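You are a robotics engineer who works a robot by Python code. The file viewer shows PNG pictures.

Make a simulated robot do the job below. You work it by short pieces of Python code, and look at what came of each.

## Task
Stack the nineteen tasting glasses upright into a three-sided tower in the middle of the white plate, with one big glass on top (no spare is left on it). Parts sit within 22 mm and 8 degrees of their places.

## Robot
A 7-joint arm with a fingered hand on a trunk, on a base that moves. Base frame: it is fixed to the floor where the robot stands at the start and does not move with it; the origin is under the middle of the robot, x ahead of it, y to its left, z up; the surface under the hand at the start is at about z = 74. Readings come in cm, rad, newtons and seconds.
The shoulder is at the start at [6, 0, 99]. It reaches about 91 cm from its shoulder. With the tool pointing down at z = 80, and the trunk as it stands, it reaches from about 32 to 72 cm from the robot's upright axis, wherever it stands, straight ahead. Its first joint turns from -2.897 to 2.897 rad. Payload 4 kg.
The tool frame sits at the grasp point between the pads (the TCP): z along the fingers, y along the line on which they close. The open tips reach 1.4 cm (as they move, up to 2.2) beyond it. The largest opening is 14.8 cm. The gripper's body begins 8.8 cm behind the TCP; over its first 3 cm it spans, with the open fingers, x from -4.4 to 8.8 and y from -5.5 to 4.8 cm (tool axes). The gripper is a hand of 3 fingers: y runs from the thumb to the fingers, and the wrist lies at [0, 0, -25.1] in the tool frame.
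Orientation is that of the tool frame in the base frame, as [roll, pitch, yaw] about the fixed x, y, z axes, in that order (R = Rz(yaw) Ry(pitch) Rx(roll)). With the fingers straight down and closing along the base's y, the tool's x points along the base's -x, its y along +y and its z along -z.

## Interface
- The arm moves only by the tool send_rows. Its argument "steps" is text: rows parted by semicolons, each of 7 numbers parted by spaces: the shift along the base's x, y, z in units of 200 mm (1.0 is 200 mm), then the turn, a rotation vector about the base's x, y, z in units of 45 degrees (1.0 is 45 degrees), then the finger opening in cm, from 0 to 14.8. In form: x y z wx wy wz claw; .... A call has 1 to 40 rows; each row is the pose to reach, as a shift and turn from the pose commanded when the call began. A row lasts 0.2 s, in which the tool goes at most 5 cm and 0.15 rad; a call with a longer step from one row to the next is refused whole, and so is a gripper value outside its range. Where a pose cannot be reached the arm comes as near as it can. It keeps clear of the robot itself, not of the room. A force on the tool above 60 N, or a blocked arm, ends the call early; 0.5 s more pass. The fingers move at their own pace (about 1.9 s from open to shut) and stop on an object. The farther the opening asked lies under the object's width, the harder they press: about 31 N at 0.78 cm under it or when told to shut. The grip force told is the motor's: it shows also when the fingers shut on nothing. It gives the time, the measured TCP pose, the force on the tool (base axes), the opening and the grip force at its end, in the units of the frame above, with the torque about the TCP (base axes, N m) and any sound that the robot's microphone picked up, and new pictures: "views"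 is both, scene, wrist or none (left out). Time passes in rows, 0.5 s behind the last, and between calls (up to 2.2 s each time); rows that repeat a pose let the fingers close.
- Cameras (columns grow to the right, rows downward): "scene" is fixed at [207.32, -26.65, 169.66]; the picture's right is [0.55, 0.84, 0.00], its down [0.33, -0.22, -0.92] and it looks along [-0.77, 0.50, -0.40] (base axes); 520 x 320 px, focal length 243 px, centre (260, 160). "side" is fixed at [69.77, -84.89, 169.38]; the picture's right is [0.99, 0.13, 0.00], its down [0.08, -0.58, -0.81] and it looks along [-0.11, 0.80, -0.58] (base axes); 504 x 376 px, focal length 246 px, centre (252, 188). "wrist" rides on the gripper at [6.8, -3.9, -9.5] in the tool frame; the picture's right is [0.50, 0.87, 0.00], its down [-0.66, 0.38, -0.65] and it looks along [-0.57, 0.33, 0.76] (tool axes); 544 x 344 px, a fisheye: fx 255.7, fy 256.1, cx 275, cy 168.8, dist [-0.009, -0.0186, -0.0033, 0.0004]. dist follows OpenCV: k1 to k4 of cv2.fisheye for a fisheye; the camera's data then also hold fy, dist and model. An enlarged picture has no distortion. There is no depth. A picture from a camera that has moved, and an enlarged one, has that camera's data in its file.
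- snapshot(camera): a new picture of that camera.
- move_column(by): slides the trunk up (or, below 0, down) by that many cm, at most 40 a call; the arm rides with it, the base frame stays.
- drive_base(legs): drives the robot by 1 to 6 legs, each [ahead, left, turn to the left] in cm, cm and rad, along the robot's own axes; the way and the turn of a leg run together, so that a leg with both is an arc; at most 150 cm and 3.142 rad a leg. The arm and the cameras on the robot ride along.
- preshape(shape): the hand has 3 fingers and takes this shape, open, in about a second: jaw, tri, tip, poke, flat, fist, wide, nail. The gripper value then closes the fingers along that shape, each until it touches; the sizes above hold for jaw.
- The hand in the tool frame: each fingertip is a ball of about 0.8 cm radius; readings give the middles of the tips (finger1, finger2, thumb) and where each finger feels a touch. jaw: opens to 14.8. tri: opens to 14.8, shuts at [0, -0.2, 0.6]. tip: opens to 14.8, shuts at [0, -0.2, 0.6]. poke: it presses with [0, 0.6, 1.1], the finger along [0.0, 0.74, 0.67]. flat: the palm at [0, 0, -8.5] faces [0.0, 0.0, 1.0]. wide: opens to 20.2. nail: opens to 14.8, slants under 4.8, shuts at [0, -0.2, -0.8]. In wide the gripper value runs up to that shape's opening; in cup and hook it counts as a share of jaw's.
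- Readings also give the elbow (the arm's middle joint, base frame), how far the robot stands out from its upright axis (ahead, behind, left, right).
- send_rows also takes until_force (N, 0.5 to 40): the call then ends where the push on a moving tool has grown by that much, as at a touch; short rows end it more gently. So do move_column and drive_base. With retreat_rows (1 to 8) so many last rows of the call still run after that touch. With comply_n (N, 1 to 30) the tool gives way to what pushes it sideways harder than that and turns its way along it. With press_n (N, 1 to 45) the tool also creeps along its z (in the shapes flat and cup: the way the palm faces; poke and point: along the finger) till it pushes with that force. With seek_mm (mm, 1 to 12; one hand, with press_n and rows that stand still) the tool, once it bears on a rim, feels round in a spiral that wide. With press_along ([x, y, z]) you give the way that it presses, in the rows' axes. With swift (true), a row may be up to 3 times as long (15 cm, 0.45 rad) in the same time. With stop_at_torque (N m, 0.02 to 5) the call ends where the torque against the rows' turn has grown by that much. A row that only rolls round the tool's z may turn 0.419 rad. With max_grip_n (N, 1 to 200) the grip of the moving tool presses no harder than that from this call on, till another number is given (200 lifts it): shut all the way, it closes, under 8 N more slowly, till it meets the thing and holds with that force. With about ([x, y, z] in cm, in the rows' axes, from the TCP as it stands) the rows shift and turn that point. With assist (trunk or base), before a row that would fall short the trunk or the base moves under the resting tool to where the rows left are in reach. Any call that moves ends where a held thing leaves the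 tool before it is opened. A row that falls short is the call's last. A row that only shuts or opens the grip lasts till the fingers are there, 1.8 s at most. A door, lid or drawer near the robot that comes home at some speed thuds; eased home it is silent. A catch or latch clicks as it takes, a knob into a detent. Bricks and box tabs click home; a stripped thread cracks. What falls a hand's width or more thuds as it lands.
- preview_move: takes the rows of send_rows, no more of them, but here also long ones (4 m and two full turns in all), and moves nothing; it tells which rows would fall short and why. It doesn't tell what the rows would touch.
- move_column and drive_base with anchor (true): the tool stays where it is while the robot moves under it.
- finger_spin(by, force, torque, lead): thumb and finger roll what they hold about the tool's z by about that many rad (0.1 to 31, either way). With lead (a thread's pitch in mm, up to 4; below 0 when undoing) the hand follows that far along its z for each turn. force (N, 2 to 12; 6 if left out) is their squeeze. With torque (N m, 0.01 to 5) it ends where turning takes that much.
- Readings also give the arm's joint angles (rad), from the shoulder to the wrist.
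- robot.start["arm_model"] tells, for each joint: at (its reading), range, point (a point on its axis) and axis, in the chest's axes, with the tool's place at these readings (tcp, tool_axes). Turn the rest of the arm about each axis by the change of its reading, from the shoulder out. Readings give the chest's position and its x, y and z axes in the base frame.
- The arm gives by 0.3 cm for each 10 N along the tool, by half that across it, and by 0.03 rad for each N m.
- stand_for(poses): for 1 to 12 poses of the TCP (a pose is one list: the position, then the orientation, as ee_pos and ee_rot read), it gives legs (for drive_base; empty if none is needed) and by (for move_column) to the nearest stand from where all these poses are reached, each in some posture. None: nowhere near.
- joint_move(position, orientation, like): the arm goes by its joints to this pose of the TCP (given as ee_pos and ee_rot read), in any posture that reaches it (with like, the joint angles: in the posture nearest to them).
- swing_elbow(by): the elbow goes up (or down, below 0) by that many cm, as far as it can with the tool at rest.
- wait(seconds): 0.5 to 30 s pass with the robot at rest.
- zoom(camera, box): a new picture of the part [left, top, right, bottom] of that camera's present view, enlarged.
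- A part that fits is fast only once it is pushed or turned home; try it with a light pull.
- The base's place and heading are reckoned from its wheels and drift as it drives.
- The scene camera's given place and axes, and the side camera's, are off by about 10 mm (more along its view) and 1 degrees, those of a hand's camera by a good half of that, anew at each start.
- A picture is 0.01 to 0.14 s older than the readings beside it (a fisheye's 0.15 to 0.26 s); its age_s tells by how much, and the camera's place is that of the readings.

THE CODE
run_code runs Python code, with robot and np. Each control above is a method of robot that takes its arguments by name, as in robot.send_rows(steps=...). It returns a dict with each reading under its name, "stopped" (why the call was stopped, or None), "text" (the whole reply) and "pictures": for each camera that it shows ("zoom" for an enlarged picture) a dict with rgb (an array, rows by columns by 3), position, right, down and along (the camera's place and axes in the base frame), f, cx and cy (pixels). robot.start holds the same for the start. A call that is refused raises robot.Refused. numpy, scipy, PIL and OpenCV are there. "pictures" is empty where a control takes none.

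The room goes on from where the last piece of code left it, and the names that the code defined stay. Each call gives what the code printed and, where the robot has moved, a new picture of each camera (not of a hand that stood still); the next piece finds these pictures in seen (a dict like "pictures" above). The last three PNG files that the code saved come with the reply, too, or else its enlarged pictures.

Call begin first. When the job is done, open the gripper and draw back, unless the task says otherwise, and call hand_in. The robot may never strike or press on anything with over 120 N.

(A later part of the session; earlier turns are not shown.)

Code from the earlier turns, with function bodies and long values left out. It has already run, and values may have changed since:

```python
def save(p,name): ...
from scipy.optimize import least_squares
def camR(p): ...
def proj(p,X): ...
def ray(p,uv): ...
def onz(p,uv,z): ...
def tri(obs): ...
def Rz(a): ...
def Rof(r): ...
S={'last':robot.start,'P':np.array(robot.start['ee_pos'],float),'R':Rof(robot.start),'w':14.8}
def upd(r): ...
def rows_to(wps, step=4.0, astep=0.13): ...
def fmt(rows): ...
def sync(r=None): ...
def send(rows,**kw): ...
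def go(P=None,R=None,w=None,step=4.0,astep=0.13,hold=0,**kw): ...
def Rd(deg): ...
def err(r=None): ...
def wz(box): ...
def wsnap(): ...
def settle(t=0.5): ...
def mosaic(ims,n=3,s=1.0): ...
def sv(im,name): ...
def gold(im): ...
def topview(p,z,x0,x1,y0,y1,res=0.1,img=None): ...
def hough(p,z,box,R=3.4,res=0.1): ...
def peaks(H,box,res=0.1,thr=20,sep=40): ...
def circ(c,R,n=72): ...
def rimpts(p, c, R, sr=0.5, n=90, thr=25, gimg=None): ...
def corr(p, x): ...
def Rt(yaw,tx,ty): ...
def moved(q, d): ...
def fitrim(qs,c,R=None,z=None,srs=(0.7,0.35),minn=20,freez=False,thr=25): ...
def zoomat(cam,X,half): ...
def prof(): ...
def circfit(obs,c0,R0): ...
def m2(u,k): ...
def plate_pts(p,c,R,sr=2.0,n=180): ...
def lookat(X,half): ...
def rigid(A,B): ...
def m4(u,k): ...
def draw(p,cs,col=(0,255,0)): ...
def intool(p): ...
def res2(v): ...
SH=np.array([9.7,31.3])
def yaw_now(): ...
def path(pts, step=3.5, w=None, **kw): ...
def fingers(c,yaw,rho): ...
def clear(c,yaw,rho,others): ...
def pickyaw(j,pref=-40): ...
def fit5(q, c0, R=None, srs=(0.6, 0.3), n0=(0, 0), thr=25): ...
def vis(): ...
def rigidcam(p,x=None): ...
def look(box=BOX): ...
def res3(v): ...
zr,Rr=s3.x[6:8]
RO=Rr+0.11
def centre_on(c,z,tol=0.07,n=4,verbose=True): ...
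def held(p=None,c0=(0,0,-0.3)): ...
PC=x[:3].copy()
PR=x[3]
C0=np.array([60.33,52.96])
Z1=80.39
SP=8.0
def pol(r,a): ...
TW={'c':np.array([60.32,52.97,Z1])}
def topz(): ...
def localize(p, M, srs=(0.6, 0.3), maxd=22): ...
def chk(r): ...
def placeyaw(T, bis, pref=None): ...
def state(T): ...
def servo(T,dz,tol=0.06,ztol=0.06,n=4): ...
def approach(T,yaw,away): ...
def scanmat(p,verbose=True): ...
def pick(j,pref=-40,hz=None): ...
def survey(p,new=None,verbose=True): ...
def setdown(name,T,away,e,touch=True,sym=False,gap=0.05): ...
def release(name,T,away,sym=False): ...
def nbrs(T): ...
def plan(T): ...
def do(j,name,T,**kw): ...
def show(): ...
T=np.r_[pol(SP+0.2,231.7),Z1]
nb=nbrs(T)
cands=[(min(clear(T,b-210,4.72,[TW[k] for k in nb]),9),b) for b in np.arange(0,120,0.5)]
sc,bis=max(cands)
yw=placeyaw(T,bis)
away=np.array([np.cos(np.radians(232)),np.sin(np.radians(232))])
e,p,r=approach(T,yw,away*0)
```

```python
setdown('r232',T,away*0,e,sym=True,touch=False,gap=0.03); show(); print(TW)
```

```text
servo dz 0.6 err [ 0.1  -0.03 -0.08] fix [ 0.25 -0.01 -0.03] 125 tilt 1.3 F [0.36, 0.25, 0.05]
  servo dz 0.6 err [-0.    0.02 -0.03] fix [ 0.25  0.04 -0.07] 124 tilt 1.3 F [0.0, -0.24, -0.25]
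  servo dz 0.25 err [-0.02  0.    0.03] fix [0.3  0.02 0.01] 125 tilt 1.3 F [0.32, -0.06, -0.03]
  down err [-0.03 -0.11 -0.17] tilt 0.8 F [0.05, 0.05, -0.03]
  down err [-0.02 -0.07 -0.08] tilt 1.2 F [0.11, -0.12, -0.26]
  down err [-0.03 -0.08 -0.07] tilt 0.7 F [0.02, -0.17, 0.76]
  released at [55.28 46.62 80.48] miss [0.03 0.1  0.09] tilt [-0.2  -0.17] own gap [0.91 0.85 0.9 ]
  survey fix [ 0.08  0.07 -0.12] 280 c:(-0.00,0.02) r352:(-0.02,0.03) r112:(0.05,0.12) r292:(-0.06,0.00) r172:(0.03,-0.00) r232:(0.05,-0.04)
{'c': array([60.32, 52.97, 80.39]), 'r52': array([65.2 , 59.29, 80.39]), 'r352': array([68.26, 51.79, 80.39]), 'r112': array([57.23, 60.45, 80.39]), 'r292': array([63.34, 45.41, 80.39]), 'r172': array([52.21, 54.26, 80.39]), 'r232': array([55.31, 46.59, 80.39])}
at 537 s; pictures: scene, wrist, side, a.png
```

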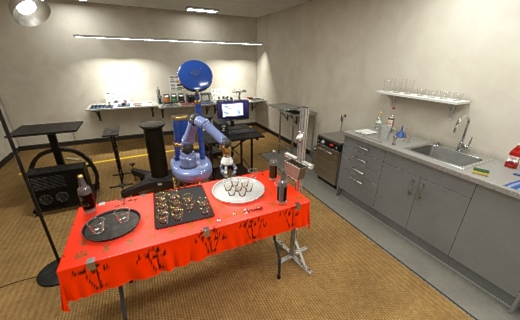

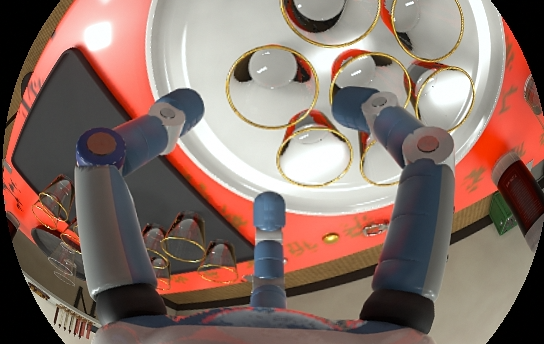

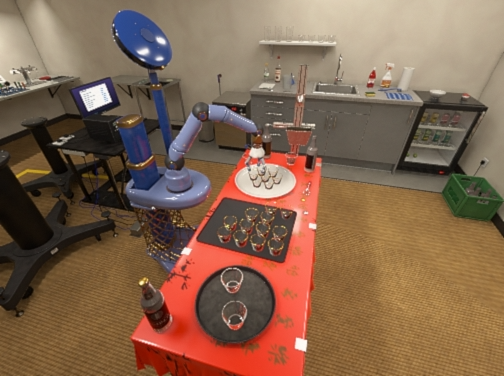

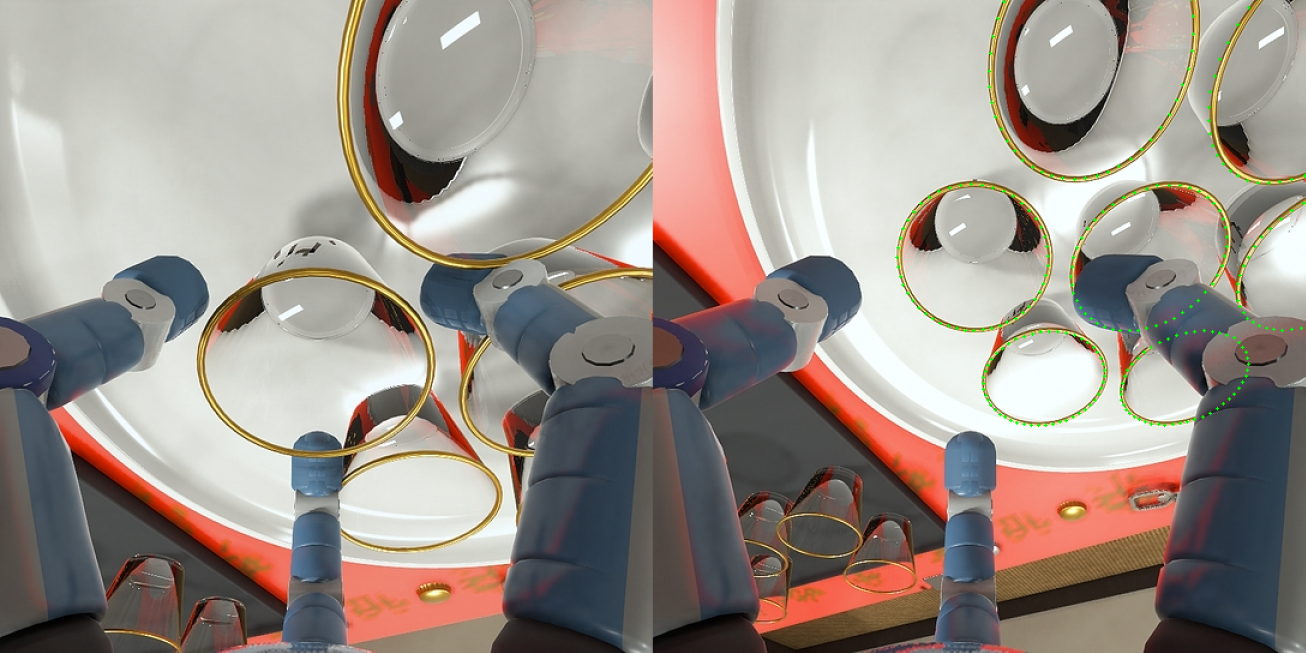

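```python
def bundle(ps,M,freez=True,srs=(0.5,0.3)):
    ks=list(M); X=np.array([M[k] for k in ks],float); X0=X.copy(); D=np.zeros((len(ps),6))
    for i,p in enumerate(ps):
        d,n=localize(p,X0,maxd=40)
        if d is not None: D[i,:3]=-d
    for sr in srs:
        ob=[]
        for i,p in enumerate(ps):
            rimpts(p,X[0],Rr); q=moved(p,D[i]); js=[];us=[]
            for j in range(len(ks)):
                u=rimpts(q,X[j],Rr,sr,n=60)
                if len(u)>=15: js.append(np.full(len(u),j)); us.append(u)
            ob.append((np.concatenate(js),np.concatenate(us)))
        L=[{kk:vv for kk,vv in p.items() if kk not in('rgb','g')} for p in ps]
        def f(v,raw=False):
            Xv=v[:X.size].reshape(-1,3); Dv=v[X.size:].reshape(-1,6); o=[]
            for i,p in enumerate(L):
                q=moved(p,Dv[i]); js,u=ob[i]; d=ray(q,u); tt=(Xv[js,2]-q['position'][2])/d[:,2]
                W=q['position']+d*tt[:,None]; e=(np.linalg.norm(W[:,:2]-Xv[js,:2],axis=1)-Rr)*np.minimum(1,22/tt)/0.025
                o.append(e if raw else np.sign(e)*np.sqrt(np.log1p(e**2)))
            if raw: return o
            o.append((Dv/np.array([0.07,0.07,0.07,0.0015,0.0015,0.0015])).ravel()); o.append(((Xv-X0)/[1,1,0.3]).ravel())
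            return np.concatenate(o)
        s=least_squares(f,np.r_[X.ravel(),D.ravel()],x_scale='jac',max_nfev=30); X=s.x[:X.size].reshape(-1,3); D=s.x[X.size:].reshape(-1,6)
    raw=f(s.x,True); cnt=[sum(int(((ob[i][0]==j)&(abs(raw[i])<2)).sum()) for i in range(len(ps))) for j in range(len(ks))]
    return {k:X[j] for j,k in enumerate(ks)},cnt,[moved(p,D[i]) for i,p in enumerate(ps)]
def remap(h=14,update=True,yaws=(-30,-110,-170,30)):
    ps=[]; z=topz()+h; chk(go([*S['P'][:2],z],step=2.5))
    for a in sorted(yaws,key=lambda a:abs(a-yaw_now()))[:1]+[a for a in sorted(yaws)]:
        if any(a==b for b,_ in ps): continue
        back=np.array([np.cos(np.radians(210+a)),np.sin(np.radians(210+a))])
        chk(path([([*(C0+back*(5 if back@(C0-SH)<20 else 3)),z],a)],w=14.8 if S['w']>7 else None)); settle(1.0); ps.append((a,look((140,0,410,270))))
    ps=[p for a,p in ps]
    M,cnt,qs=bundle(ps,TW)
    ob=[(q,plate_pts(q,PC,PR,1.2)) for q in qs]; ob=[o for o in ob if len(o[1])]
    pc=least_squares(lambda v:np.concatenate([np.linalg.norm(onz(q,u,PC[2])[:,:2]-v[:2],axis=1)-v[2] for q,u in ob]),[*PC[:2],PR],loss='cauchy',f_scale=0.08).x
    print('plate',pc,sum(len(o[1]) for o in ob))
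    for (k,v),n in zip(M.items(),cnt): print('  %-5s'%k,v,'moved',v-TW[k],n)
    if update:
        for (k,v),n in zip(M.items(),cnt):
            if n>40: TW[k][:2]=v[:2]
    S['qs']=qs; return M
M=remap()
def corner(a,b,d):
    A,B=TW[a][:2],TW[b][:2]; m=(A+B)/2; n=np.array([-(B-A)[1],(B-A)[0]]); n/=np.linalg.norm(n)
    if n@(m-C0)<0: n=-n
    return m+n*np.sqrt(d*d-np.sum((A-B)**2)/4)
for a,b in (('r52','r112'),('r292','r352'),('r172','r232')):
    c=corner(a,b,7.92); print(c,np.linalg.norm(c-C0),np.linalg.norm(c-SH))
sv(mosaic([draw(q,[(v,Rr) for v in TW.values()]) for q in S['qs']],2,1.1),'a.png')
```

```text
plate [60.39 52.98 20.37] 269
  c     [60.41 52.98 80.33] moved [ 0.09  0.01 -0.06] 239
  r52   [65.22 59.28 80.34] moved [ 0.01 -0.01 -0.05] 239
  r352  [68.26 51.86 80.33] moved [-0.    0.07 -0.06] 240
  r112  [57.36 60.56 80.35] moved [ 0.13  0.11 -0.04] 238
  r292  [63.33 45.47 80.34] moved [-0.01  0.06 -0.05] 238
  r172  [52.33 54.27 80.35] moved [ 0.12  0.01 -0.04] 235
  r232  [55.43 46.63 80.34] moved [ 0.11  0.04 -0.05] 222
[62.39 66.68] 13.871272556689519 63.462855836539035
[71.19 44.5 ] 13.767327456529726 62.89668713885937
[47.61 47.9 ] 13.685166956299648 41.38953440935761
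at 555 s; pictures: scene, wrist, side, a.png
```

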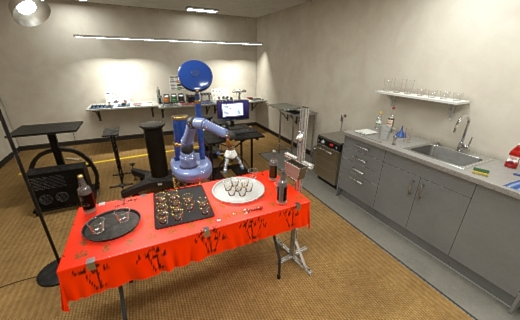

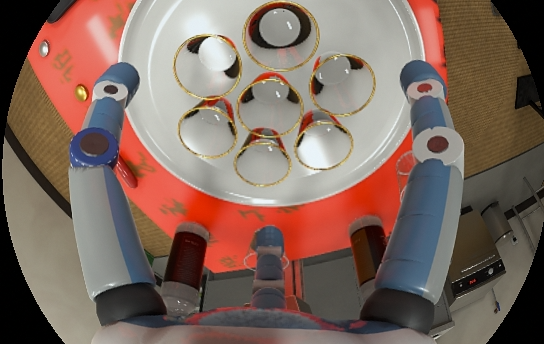

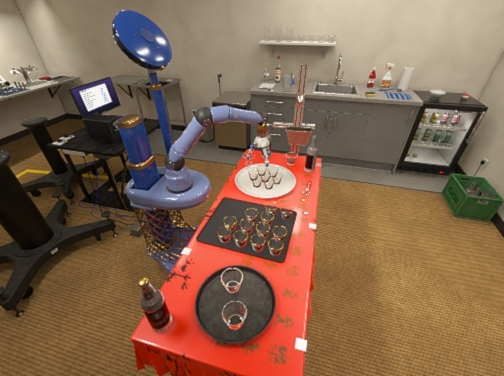

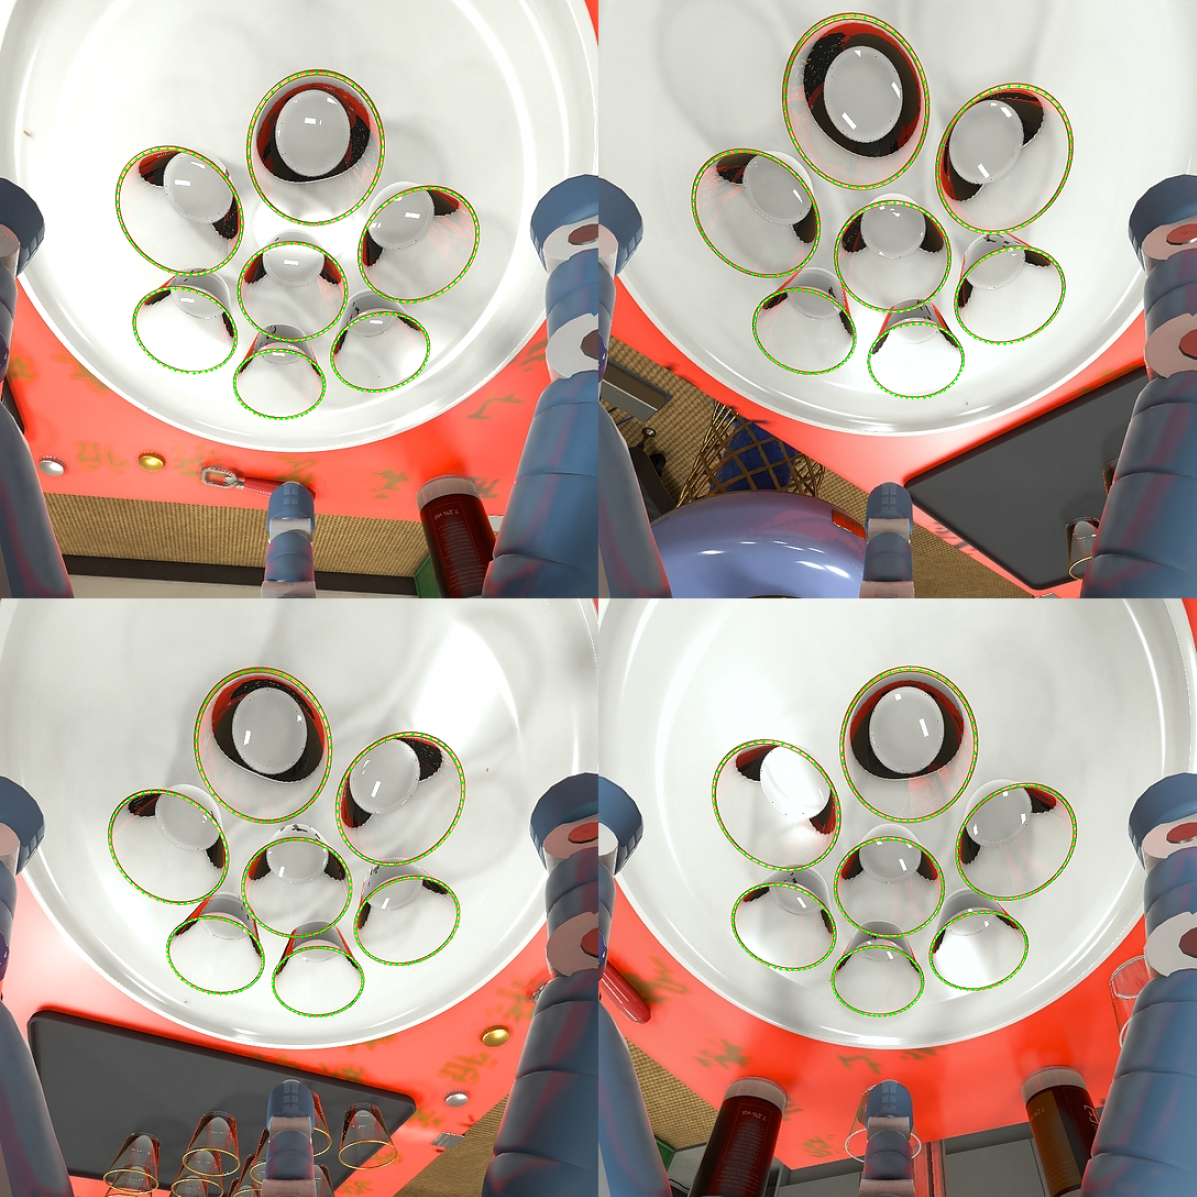

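```python
C0=np.array([60.39,52.98])
r=upd(robot.move_column(by=10)); print(r['stopped'],r['ee_pos'],r['chest position']); r=settle(1.0); S['P']=S['P']+[0,0,10]; print(err())
path([([52,40,94],-50)],w=8.6); r=settle(1.0); print(err(),r['chest position'],r['elbow'])
do(1,'k202',np.r_[corner('r172','r232',7.92),Z1],touch=False,gap=0.03); show()
```

```text
None [57.75, 48.69, 104.46] [3.89, 32.1, 108.9]
(array([-0.1 ,  0.02,  0.1 ]), array([ 0.26,  0.08, -0.11]))
(array([-0.19,  0.08,  0.11]), array([-0.03, -0.14, -0.05])) [3.88, 32.09, 108.9] [26.83, 31.39, 138.42]
pick 1 [44.3  -1.41] yaw -117 clear 1.6
  held [-0.01  0.08 -0.25] [0.43 0.52] 116 w 5.99
place k202 [47.61 47.9  80.39] ['r172', 'r232'] yaw -68 finger gap 0.32
  servo dz 2.6 err [0.07 0.06 0.19] fix [ 0.03 -0.01  0.12] 152 tilt 1.7 F [-0.05, -0.19, -0.29]
  servo dz 0.6 err [ 0.05 -0.15 -0.13] fix [0.08 0.05 0.12] 134 tilt 0.9 F [0.1, -0.24, -0.12]
  servo dz 0.6 err [ 0.09 -0.02 -0.05] fix [0.08 0.01 0.03] 136 tilt 1.1 F [-0.21, 0.04, -0.04]
  servo dz 0.25 err [-0.02 -0.02 -0.02] fix [0.08 0.03 0.05] 126 tilt 1.1 F [-0.13, -0.05, -0.4]
  down err [-0.01 -0.03 -0.12] tilt 0.9 F [-0.1, -0.33, -0.19]
  down err [ 0.07 -0.05 -0.07] tilt 1.2 F [0.1, -0.08, 0.58]
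  down err [ 0.07 -0.04 -0.07] tilt 1.2 F [-0.17, 0.15, 0.53]
  down err [ 0.06 -0.05 -0.05] tilt 1.3 F [-0.14, -0.25, 2.35]
  released at [47.45 47.89 80.44] miss [-0.17 -0.01  0.05] tilt [ 0.28 -0.33] own gap [0.99 0.97 1.57]
  survey fix [ 0.34 -0.01 -0.23] 257 c:(-0.09,-0.01) r292:(-0.09,-0.05) r172:(0.07,0.22) r232:(0.06,0.01) k202:(0.03,0.01)
at 601 s; pictures: scene, wrist, side, a.png
```

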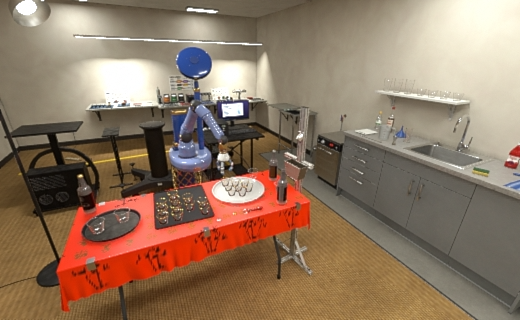

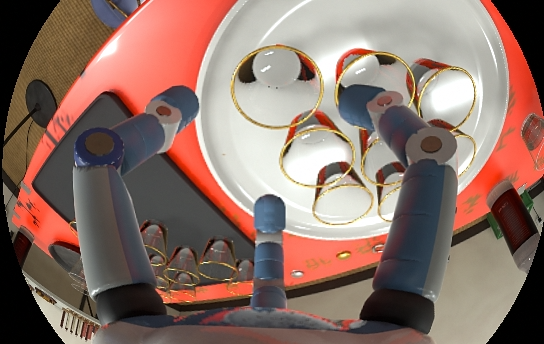

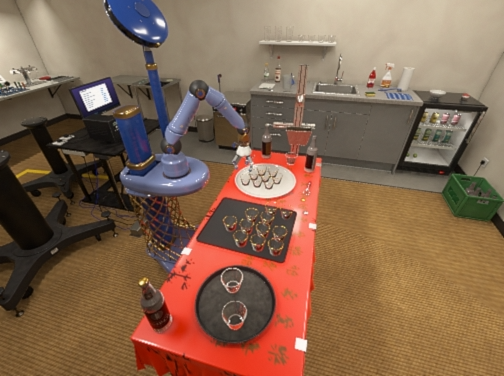

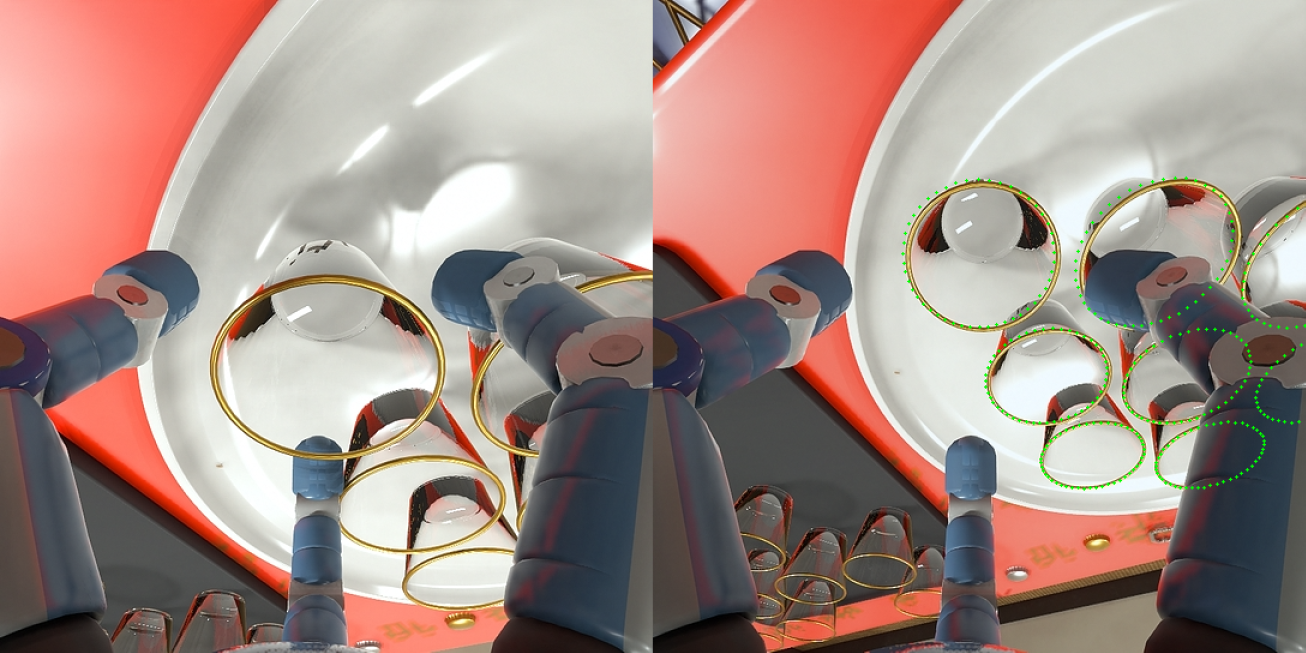

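```python
import inspect
def release(name,T,away,sym=False):
    aw=np.r_[away,0]
    if sym:
        r=go(None,None,7.45,hold=2)
    else:
        r=go(None,None,6.85,hold=2); t1=r.get('touch'); chk(go(S['P']+0.3*aw,hold=4)); r=go(None,None,7.4,hold=1); t2=r.get('touch')
        chk(go(S['P']+0.2*aw,hold=4)); r=go(None,None,8.1,hold=2)
        if t1 or t2: print('  touch while opening',t1,t2)
    r=settle(0.8)
    if r.get('touch'): raise RuntimeError('still touching %s'%r['touch'])
    want=-0.48*aw*(not sym)
    o,p=held(c0=np.r_[(S['R'].T@want)[:2],-0.5]); S['prel']=p
    c=p['eR']@o[0][:3]; tips=np.array(r['fingertips'])
    own=np.linalg.norm(tips[:,:2]-o[0][:2],axis=1)-RO
    d,n=localize(p,list(TW.values())); d=np.zeros(3) if d is None or n<25 else d
    new=p['ee']+c-d
    print('  released at',new,'miss',new-T,'tilt',np.degrees(o[0][3:]),'own gap',own)
    if np.abs(np.degrees(o[0][3:])).max()>2: raise RuntimeError('tilted')
    ex=np.r_[(c-want)[:2],0]
    if own.min()<0.88 and np.abs(ex).max()>0.08: chk(go(S['P']+ex*0.8,hold=4))
    TW[name]=np.r_[new[:2],T[2]]
    chk(go(S['P']+[0,0,2.6],step=0.4)); chk(go([*S['P'][:2],topz()+8],step=2)); settle(1.0)
    p=look(); S['psur']=p; o=survey(p)
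    if name in o: TW[name][:2]+=o[name]*0.7
    if name not in o or max(np.abs(v).max() for v in o.values())>0.35: raise RuntimeError('check the tower')
do(6,'k322',np.r_[corner('r292','r352',7.98),Z1],touch=False,gap=0.05)
do(12,'k82',np.r_[corner('r52','r112',7.96),Z1],touch=False,gap=0.05); show()
```

```text
pick 6 [45.69  6.66] yaw -107 clear 1.6
  held [-0.01  0.13 -0.39] [-0.32 -2.93] 109 w 5.92
place k322 [71.25 44.46 80.39] ['r352', 'r292'] yaw -68 finger gap 0.44
  servo dz 2.6 err [-0.12  0.    0.04] fix [-0.08  0.04  0.05] 83 tilt 2.5 F [-0.05, -0.04, -0.06]
  servo dz 2.6 err [ 0.02  0.   -0.04] fix [-0.03 -0.03  0.02] 84 tilt 2.5 F [-0.06, 0.04, 0.05]
  servo dz 0.6 err [0.08 0.04 0.  ] fix [-0.01  0.04  0.02] 73 tilt 2.5 F [0.09, 0.38, 0.14]
  servo dz 0.25 err [-0.19  0.05  0.11] fix [-0.01 -0.   -0.  ] 73 tilt 1.3 F [-0.16, 0.01, 0.04]
  servo dz 0.25 err [0.03 0.08 0.03] fix [-0.08  0.01 -0.01] 72 tilt 1.4 F [-0.08, -0.11, 0.07]
  servo dz 0.25 err [-0.04 -0.01 -0.04] fix [0.01 0.03 0.  ] 73 tilt 1.5 F [0.05, 0.21, -0.02]
  down err [-0.06 -0.02 -0.07] tilt 1.5 F [-0.32, 0.16, 0.15]
  released at [71.28 44.52 80.42] miss [0.03 0.05 0.03] tilt [ 0.19 -0.39] own gap [1.04 1.52 1.16]
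  survey fix [-0.14  0.13 -0.01] 137 r352:(-0.02,0.02) r292:(0.08,-0.12) k322:(0.00,0.00)
pick 12 [56.18 14.09] yaw -87 clear 1.6
  held [-0.07  0.13 -0.2 ] [-0.24 -0.92] 118 w 6.08
place k82 [62.39 66.72 80.39] ['r52', 'r112'] yaw -69 finger gap 0.44
  servo dz 2.6 err [-0.   -0.25  0.09] fix [ 0.04 -0.14  0.03] 150 tilt 1.8 F [-0.22, -0.14, -0.21]
  servo dz 2.6 err [-0.07  0.02  0.05] fix [-0.06 -0.11 -0.01] 152 tilt 0.7 F [-0.14, 0.0, -0.09]
  servo dz 0.6 err [ 0.01  0.11 -0.06] fix [-0.   -0.18 -0.01] 146 tilt 0.7 F [-0.01, -0.26, 0.0]
  servo dz 0.6 err [ 0.06  0.03 -0.11] fix [ 0.   -0.08 -0.07] 138 tilt 1.3 F [-0.17, 0.07, 0.08]
  servo dz 0.25 err [ 0.02 -0.02  0.02] fix [-0.01 -0.15 -0.01] 140 tilt 1.1 F [0.17, 0.09, -0.08]
  down err [-0.08  0.03 -0.08] tilt 1.0 F [-0.01, 0.02, -0.23]
  down err [-0.08  0.03 -0.08] tilt 1.0 F [-0.11, 0.08, -0.38]
  down err [-0.06 -0.01 -0.07] tilt 1.1 F [0.01, -0.24, -0.21]
  released at [62.34 67.03 80.46] miss [-0.05  0.3   0.07] tilt [ 0.01 -0.26] own gap [1.57 1.04 1.09]
  survey fix [-0.03 -0.22 -0.09] 301 c:(-0.01,0.00) r52:(0.01,0.01) r352:(-0.08,0.14) r112:(-0.02,0.03) r292:(-0.01,-0.01) k82:(0.01,-0.03)
at 686 s; pictures: scene, wrist, side, a.png
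```

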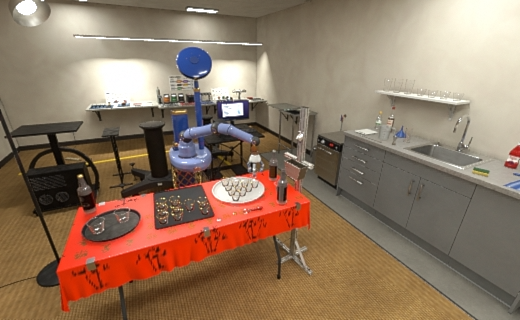

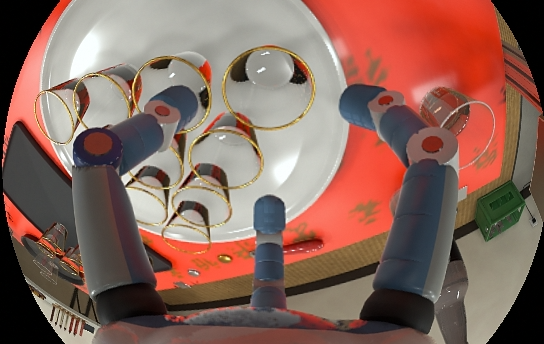

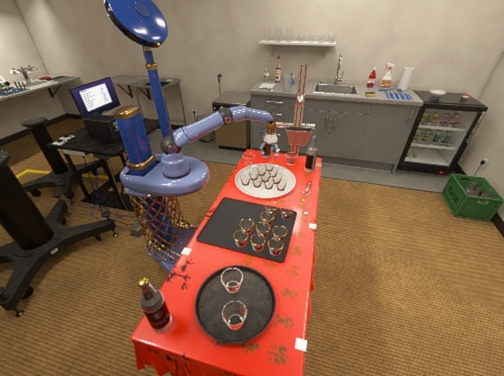

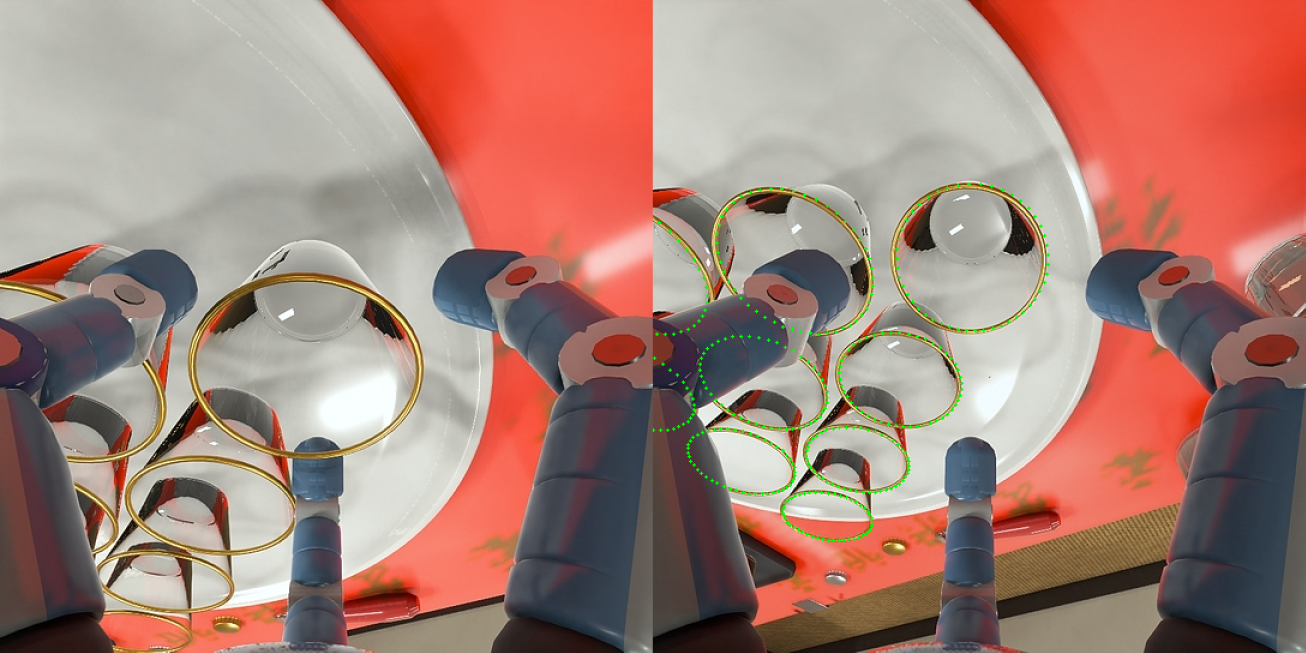

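```python
M=remap(h=16)
for k,v in TW.items(): print(k,round(np.linalg.norm(v[:2]-C0),2),end='; ')
path([([46,30,100],-120)]); path([([40,26,98],-200)]); settle(1.0); Ea=look((130,20,420,310))
path([([40,12,98],-270)]); settle(1.0); Eb=look((130,20,420,310))
path([([42,20,98],-180)]); path([([36,52,100],-130)]); settle(1.0); Ec=look((130,20,420,310))
sv(mosaic([Ea['rgb'],Eb['rgb'],Ec['rgb']],3,0.9),'a.png')
save(zoomat('side',[20,30,65],75),'b.png')
```

```text
plate [60.44 53.   20.36] 262
  c     [60.45 52.99 80.32] moved [ 0.04  0.01 -0.07] 239
  r52   [65.26 59.29 80.33] moved [ 0.04  0.01 -0.06] 238
  r352  [68.21 52.02 80.32] moved [-0.05  0.16 -0.07] 239
  r112  [57.4  60.57 80.33] moved [ 0.04  0.01 -0.06] 239
  r292  [63.37 45.48 80.32] moved [ 0.04  0.01 -0.07] 229
  r172  [52.66 54.42 80.33] moved [ 0.33  0.15 -0.06] 234
  r232  [55.66 46.67 80.33] moved [ 0.23  0.04 -0.06] 207
  k202  [47.74 47.94 80.33] moved [ 0.27  0.04 -0.06] 147
  k322  [71.26 44.66 80.32] moved [-0.02  0.14 -0.07] 204
  k82   [62.4  66.97 80.34] moved [ 0.05 -0.03 -0.05] 186
c 0.06; r52 7.97; r352 7.88; r112 8.16; r292 8.07; r172 7.87; r232 7.88; k202 13.61; k322 13.69; k82 14.14;
at 722 s; pictures: scene, wrist, side, a.png, b.png
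```

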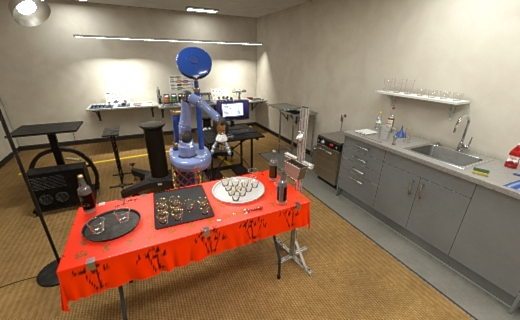

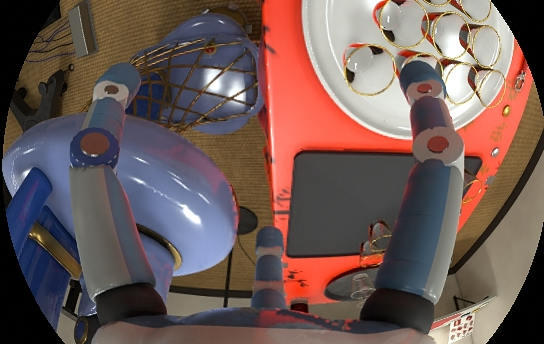

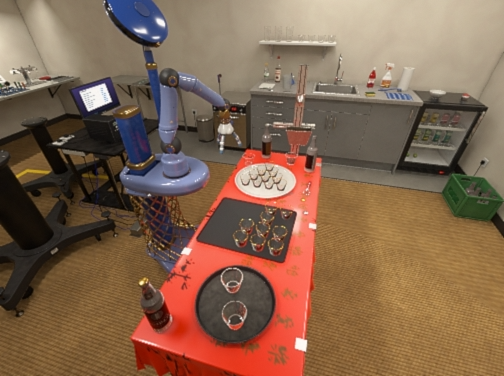

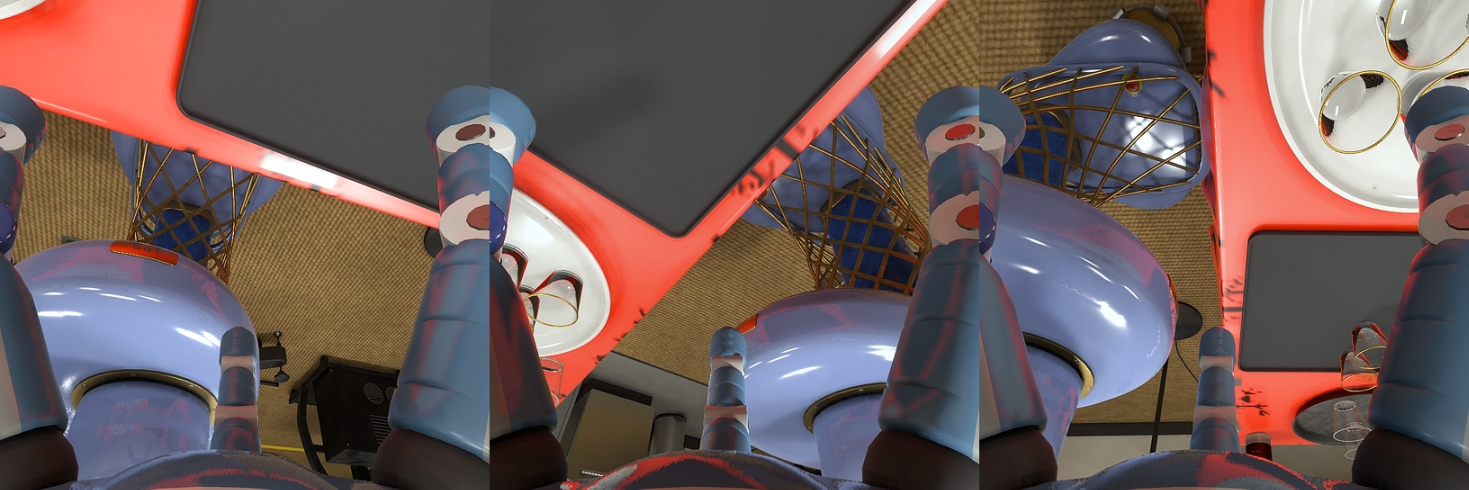

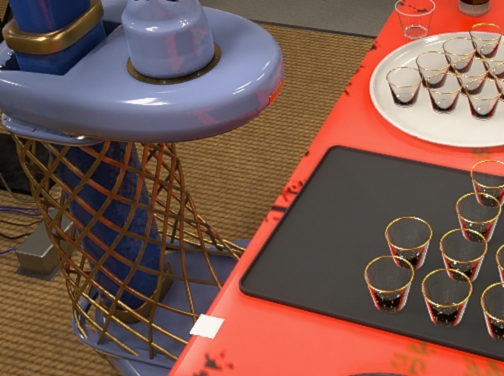

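```python
def m3(u,k): return (np.array(u,float)-[490*k,0]+0.5)/0.9-0.5
L=tri([(Ea,m3((144,252),0)),(Ec,m3((1173,288),2))]); print('label',L)
ed=np.r_[onz(Ea,m3([(60,116),(250,176),(430,229)],0),73.7),onz(Ec,m3([(1208,100),(1220,300)],2),73.7)]; print(ed)
cf=np.polyfit(ed[:,1],ed[:,0],1); print(cf,'gap',(np.polyval(cf,L[1])-L[0])*np.cos(np.arctan(cf[0])))
print('base front (z=15, 25)',onz(Ec,m3((1203,150),2),15),onz(Ec,m3((1203,150),2),25))
a=zoomat('scene',[40,30,40],110); save(a,'a.png')
```

```text
label [26.44 33.03 84.68]
[[33.36 43.78 73.7 ]
 [30.11 23.2  73.7 ]
 [26.68 -1.88 73.7 ]
 [33.97 49.77 73.7 ]
 [29.29 17.59 73.7 ]]
[ 0.14 26.85] gap 5.129738847948307
base front (z=15, 25) [[23.85 19.79 15.  ]] [[25.28 23.99 25.  ]]
at 722 s; pictures: a.png
```

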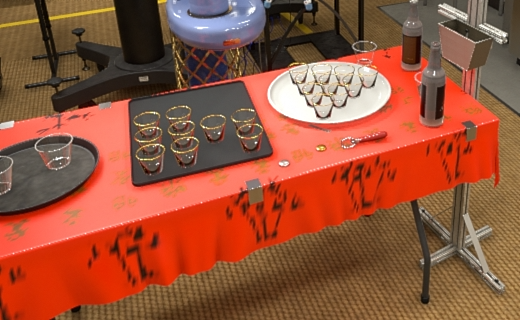

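```python
C0=np.array([60.44,53.0])
for k in TW: TW[k][2]=80.33
Z1=80.33
def release(name,T,away,sym=False):
    aw=np.r_[away,0]
    if sym:
        r=go(None,None,8.0,hold=2)
    else:
        r=go(None,None,7.05,hold=2); t1=r.get('touch'); chk(go(S['P']+0.22*aw,hold=4)); r=go(None,None,7.55,hold=1); t2=r.get('touch')
        chk(go(S['P']+0.22*aw,hold=4)); r=go(None,None,8.1,hold=2)
        if t1 or t2: print('  touch while opening',t1,t2)
    r=settle(0.8)
    if r.get('touch'): raise RuntimeError('still touching %s'%r['touch'])
    want=-0.44*aw*(not sym)
    o,p=held(c0=np.r_[(S['R'].T@want)[:2],-0.4]); S['prel']=p
    c=p['eR']@o[0][:3]; tips=np.array(r['fingertips'])
    own=np.linalg.norm(tips[:,:2]-o[0][:2],axis=1)-RO
    d,n=localize(p,list(TW.values())); d=np.zeros(3) if d is None or n<25 else d
    new=p['ee']+c-d
    print('  released at',new,'miss',new-T,'tilt',np.degrees(o[0][3:]),'own gap',own)
    if np.abs(np.degrees(o[0][3:])).max()>2: raise RuntimeError('tilted')
    ex=np.r_[(c-want)[:2],0]
    if own.min()<0.95 and np.abs(ex).max()>0.08: chk(go(S['P']+ex*0.8,hold=4))
    TW[name]=new.copy()
    chk(go(S['P']+[0,0,2.6],step=0.4)); chk(go([*S['P'][:2],topz()+8],step=2)); settle(1.0)
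    p=look(); S['psur']=p; o=survey(p)
    if name in o: TW[name][:2]+=o[name]*0.7
    if name not in o or max(np.abs(v).max() for v in o.values())>0.4: raise RuntimeError('check the tower')
path([([44,40,98],-100)])
pick(17)
Z2=Z1+6.05
T=np.r_[pol(4.79,22),Z2]; print(T,np.mean([TW[k][:2] for k in ('c','r352','r52')],0))
nb,bis,away=plan(T); yw=placeyaw(T,bis); print(yw)
e,p,r=approach(T,yw,away*0)
chk(go(S['P']+e+[0,0,-1.9],step=0.7)); e,p,r=servo(T,0.7,tol=0.07,ztol=0.1,n=3)
sv(draw(p,[(v,Rr) for v in TW.values()]),'a.png')
a=zoomat('side',T-[0,0,4],42); b=zoomat('scene',T-[0,0,4],43); sv(mosaic([a['rgb'],b['rgb']],2,1.4),'b.png')
```

```text
pick 17 [66.41 21.03] yaw -84 clear 1.6
  held [-0.01  0.06 -0.38] [ 0.35 -1.56] 115 w 6.04
[64.88 54.79 86.38] [64.64 54.77]
-8.0
  servo dz 2.6 err [-0.13 -0.16 -0.05] fix [-0.03 -0.04 -0.02] 319 tilt 1.6 F [0.0, 0.24, -0.23]
  servo dz 2.6 err [ 0.01 -0.01  0.02] fix [-0.04  0.08  0.07] 348 tilt 1.5 F [-0.1, 0.01, -0.04]
  servo dz 0.7 err [0.07 0.15 0.02] fix [-0.01 -0.    0.06] 299 tilt 1.5 F [0.05, 0.05, -0.17]
  servo dz 0.7 err [-0.    0.04 -0.01] fix [-0.08  0.04  0.07] 289 tilt 1.4 F [0.45, -0.03, 0.03]
at 746 s; pictures: scene, wrist, side, a.png, b.png
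```

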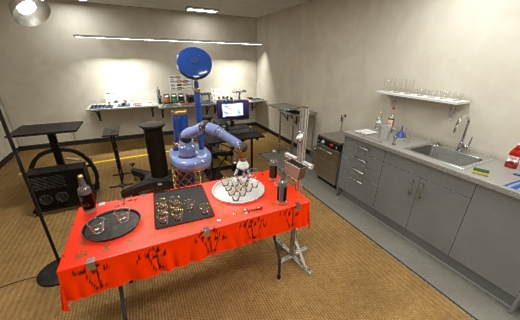

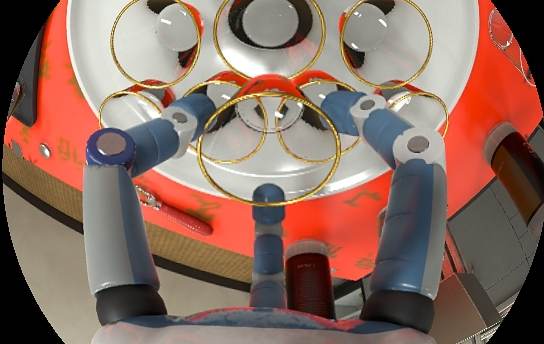

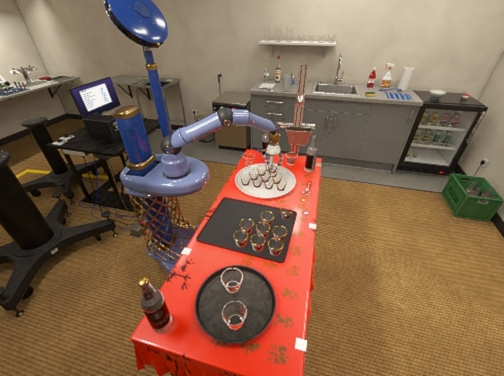

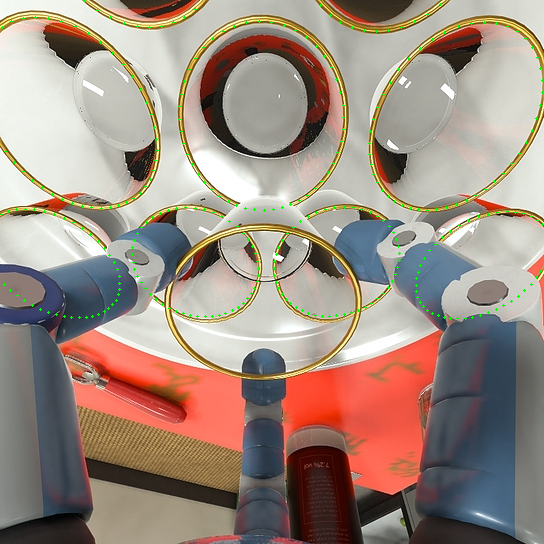

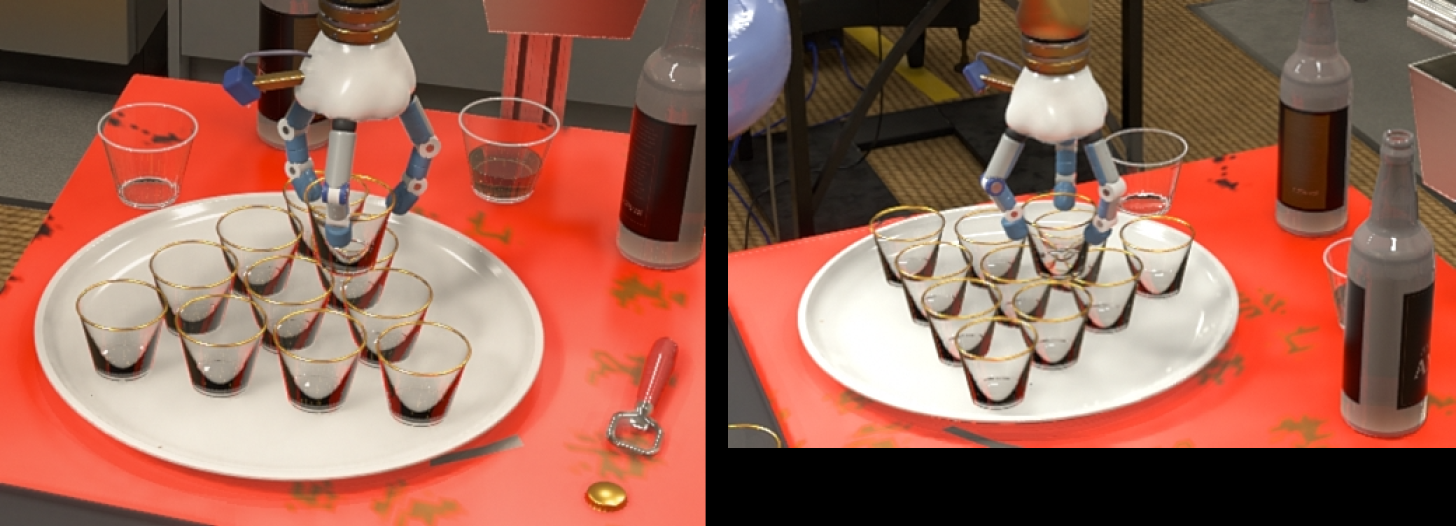

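```python
go(S['P']+[0,0,-0.3],step=0.3)
for i in range(14):
    r=settle(2.0); e,d,k,tilt,p=state(T); sv_=survey(p,verbose=False)
    print('dz',round(-e[2],2),e[:2],'tilt',round(tilt,1),'F',r['mean force'],{k:np.round(sv_[k],2).tolist() for k in ('c','r52','r352') if k in sv_})
    if r['mean force'][2]>0.35 or e[2]>0.35: break
    go(S['P']+[0,0,-0.06])
save(p,'a.png')
```

```text
dz 0.42 [-0.02  0.03] tilt 1.4 F [-0.12, 0.02, -0.11] {'c': [0.0, -0.0], 'r52': [0.02, -0.03], 'r352': [-0.02, 0.01]}
dz 0.38 [-0.06  0.04] tilt 1.1 F [0.05, -0.05, -0.13] {'c': [0.0, -0.0], 'r52': [0.02, -0.02], 'r352': [-0.01, 0.01]}
dz 0.23 [-0.13 -0.03] tilt 1.7 F [0.1, -0.12, -0.24] {'c': [0.0, 0.0], 'r52': [0.01, -0.02], 'r352': [-0.01, 0.01]}
dz 0.18 [-0.09 -0.  ] tilt 1.5 F [0.0, 0.24, -0.46] {'c': [-0.0, 0.0], 'r52': [0.02, -0.02], 'r352': [-0.01, 0.01]}
dz 0.02 [-0.14 -0.03] tilt 1.8 F [0.01, -0.02, -0.02] {'c': [0.0, 0.0], 'r52': [0.02, -0.02], 'r352': [-0.01, 0.01]}
dz 0.15 [ 0.01 -0.1 ] tilt 1.2 F [0.0, -0.1, -0.06] {'c': [-0.0, 0.0], 'r52': [0.01, -0.01], 'r352': [-0.01, 0.02]}
dz -0.0 [-0.11 -0.17] tilt 1.4 F [-0.11, -0.02, 0.02] {'c': [-0.0, 0.0], 'r52': [0.01, -0.01], 'r352': [-0.01, 0.02]}
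dz 0.02 [ 0.03 -0.12] tilt 1.3 F [0.01, 0.05, 0.05] {'c': [0.0, -0.0], 'r52': [0.01, -0.01], 'r352': [-0.02, 0.02]}
dz 0.01 [ 0.02 -0.12] tilt 1.2 F [0.16, 0.04, 0.19] {'c': [0.0, -0.0], 'r52': [0.01, -0.01], 'r352': [-0.02, 0.02]}
dz -0.06 [-0.12 -0.07] tilt 1.5 F [0.02, 0.17, 1.68] {'c': [0.07, 0.01], 'r52': [0.03, -0.03], 'r352': [0.0, -0.01]}
at 771 s; pictures: scene, wrist, side, a.png
```

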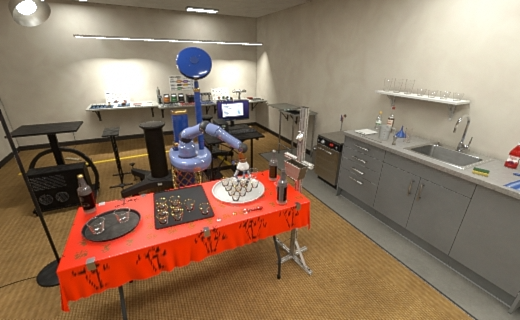

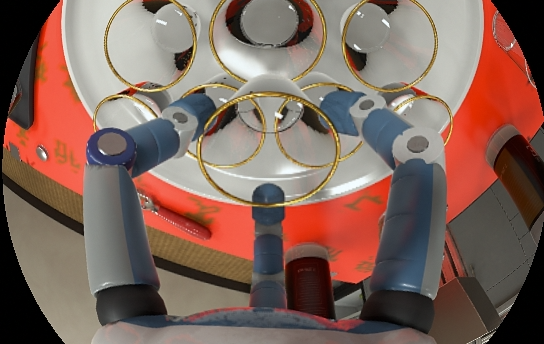

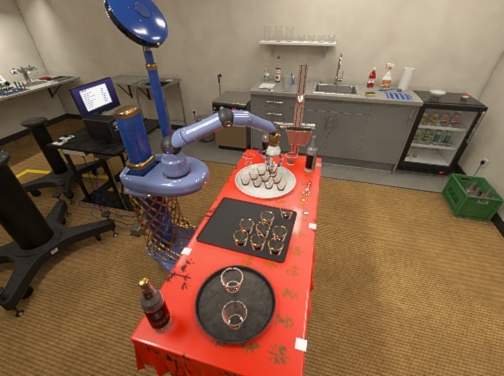

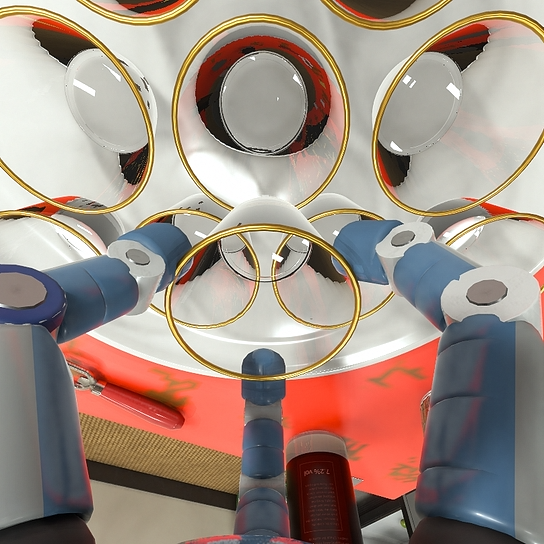

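```python
go(S['P']+[0,0,0.04],hold=3)
release('m22',T,away*0,sym=True); show(); print(TW['m22'])
```

```text
released at [64.87 54.82 86.39] miss [-0.01  0.03  0.01] tilt [ 0.14 -0.64] own gap [1.25 1.22 1.22]
  survey fix [-0.03  0.01  0.04] 509 c:(-0.03,-0.02) r52:(0.04,0.00) r352:(0.03,-0.01) r112:(-0.00,0.00) r292:(-0.01,0.02) k322:(-0.01,0.02) k82:(-0.01,0.00) m22:(-0.01,-0.01)
[64.87 54.81 86.39]
at 778 s; pictures: scene, wrist, side, a.png
```

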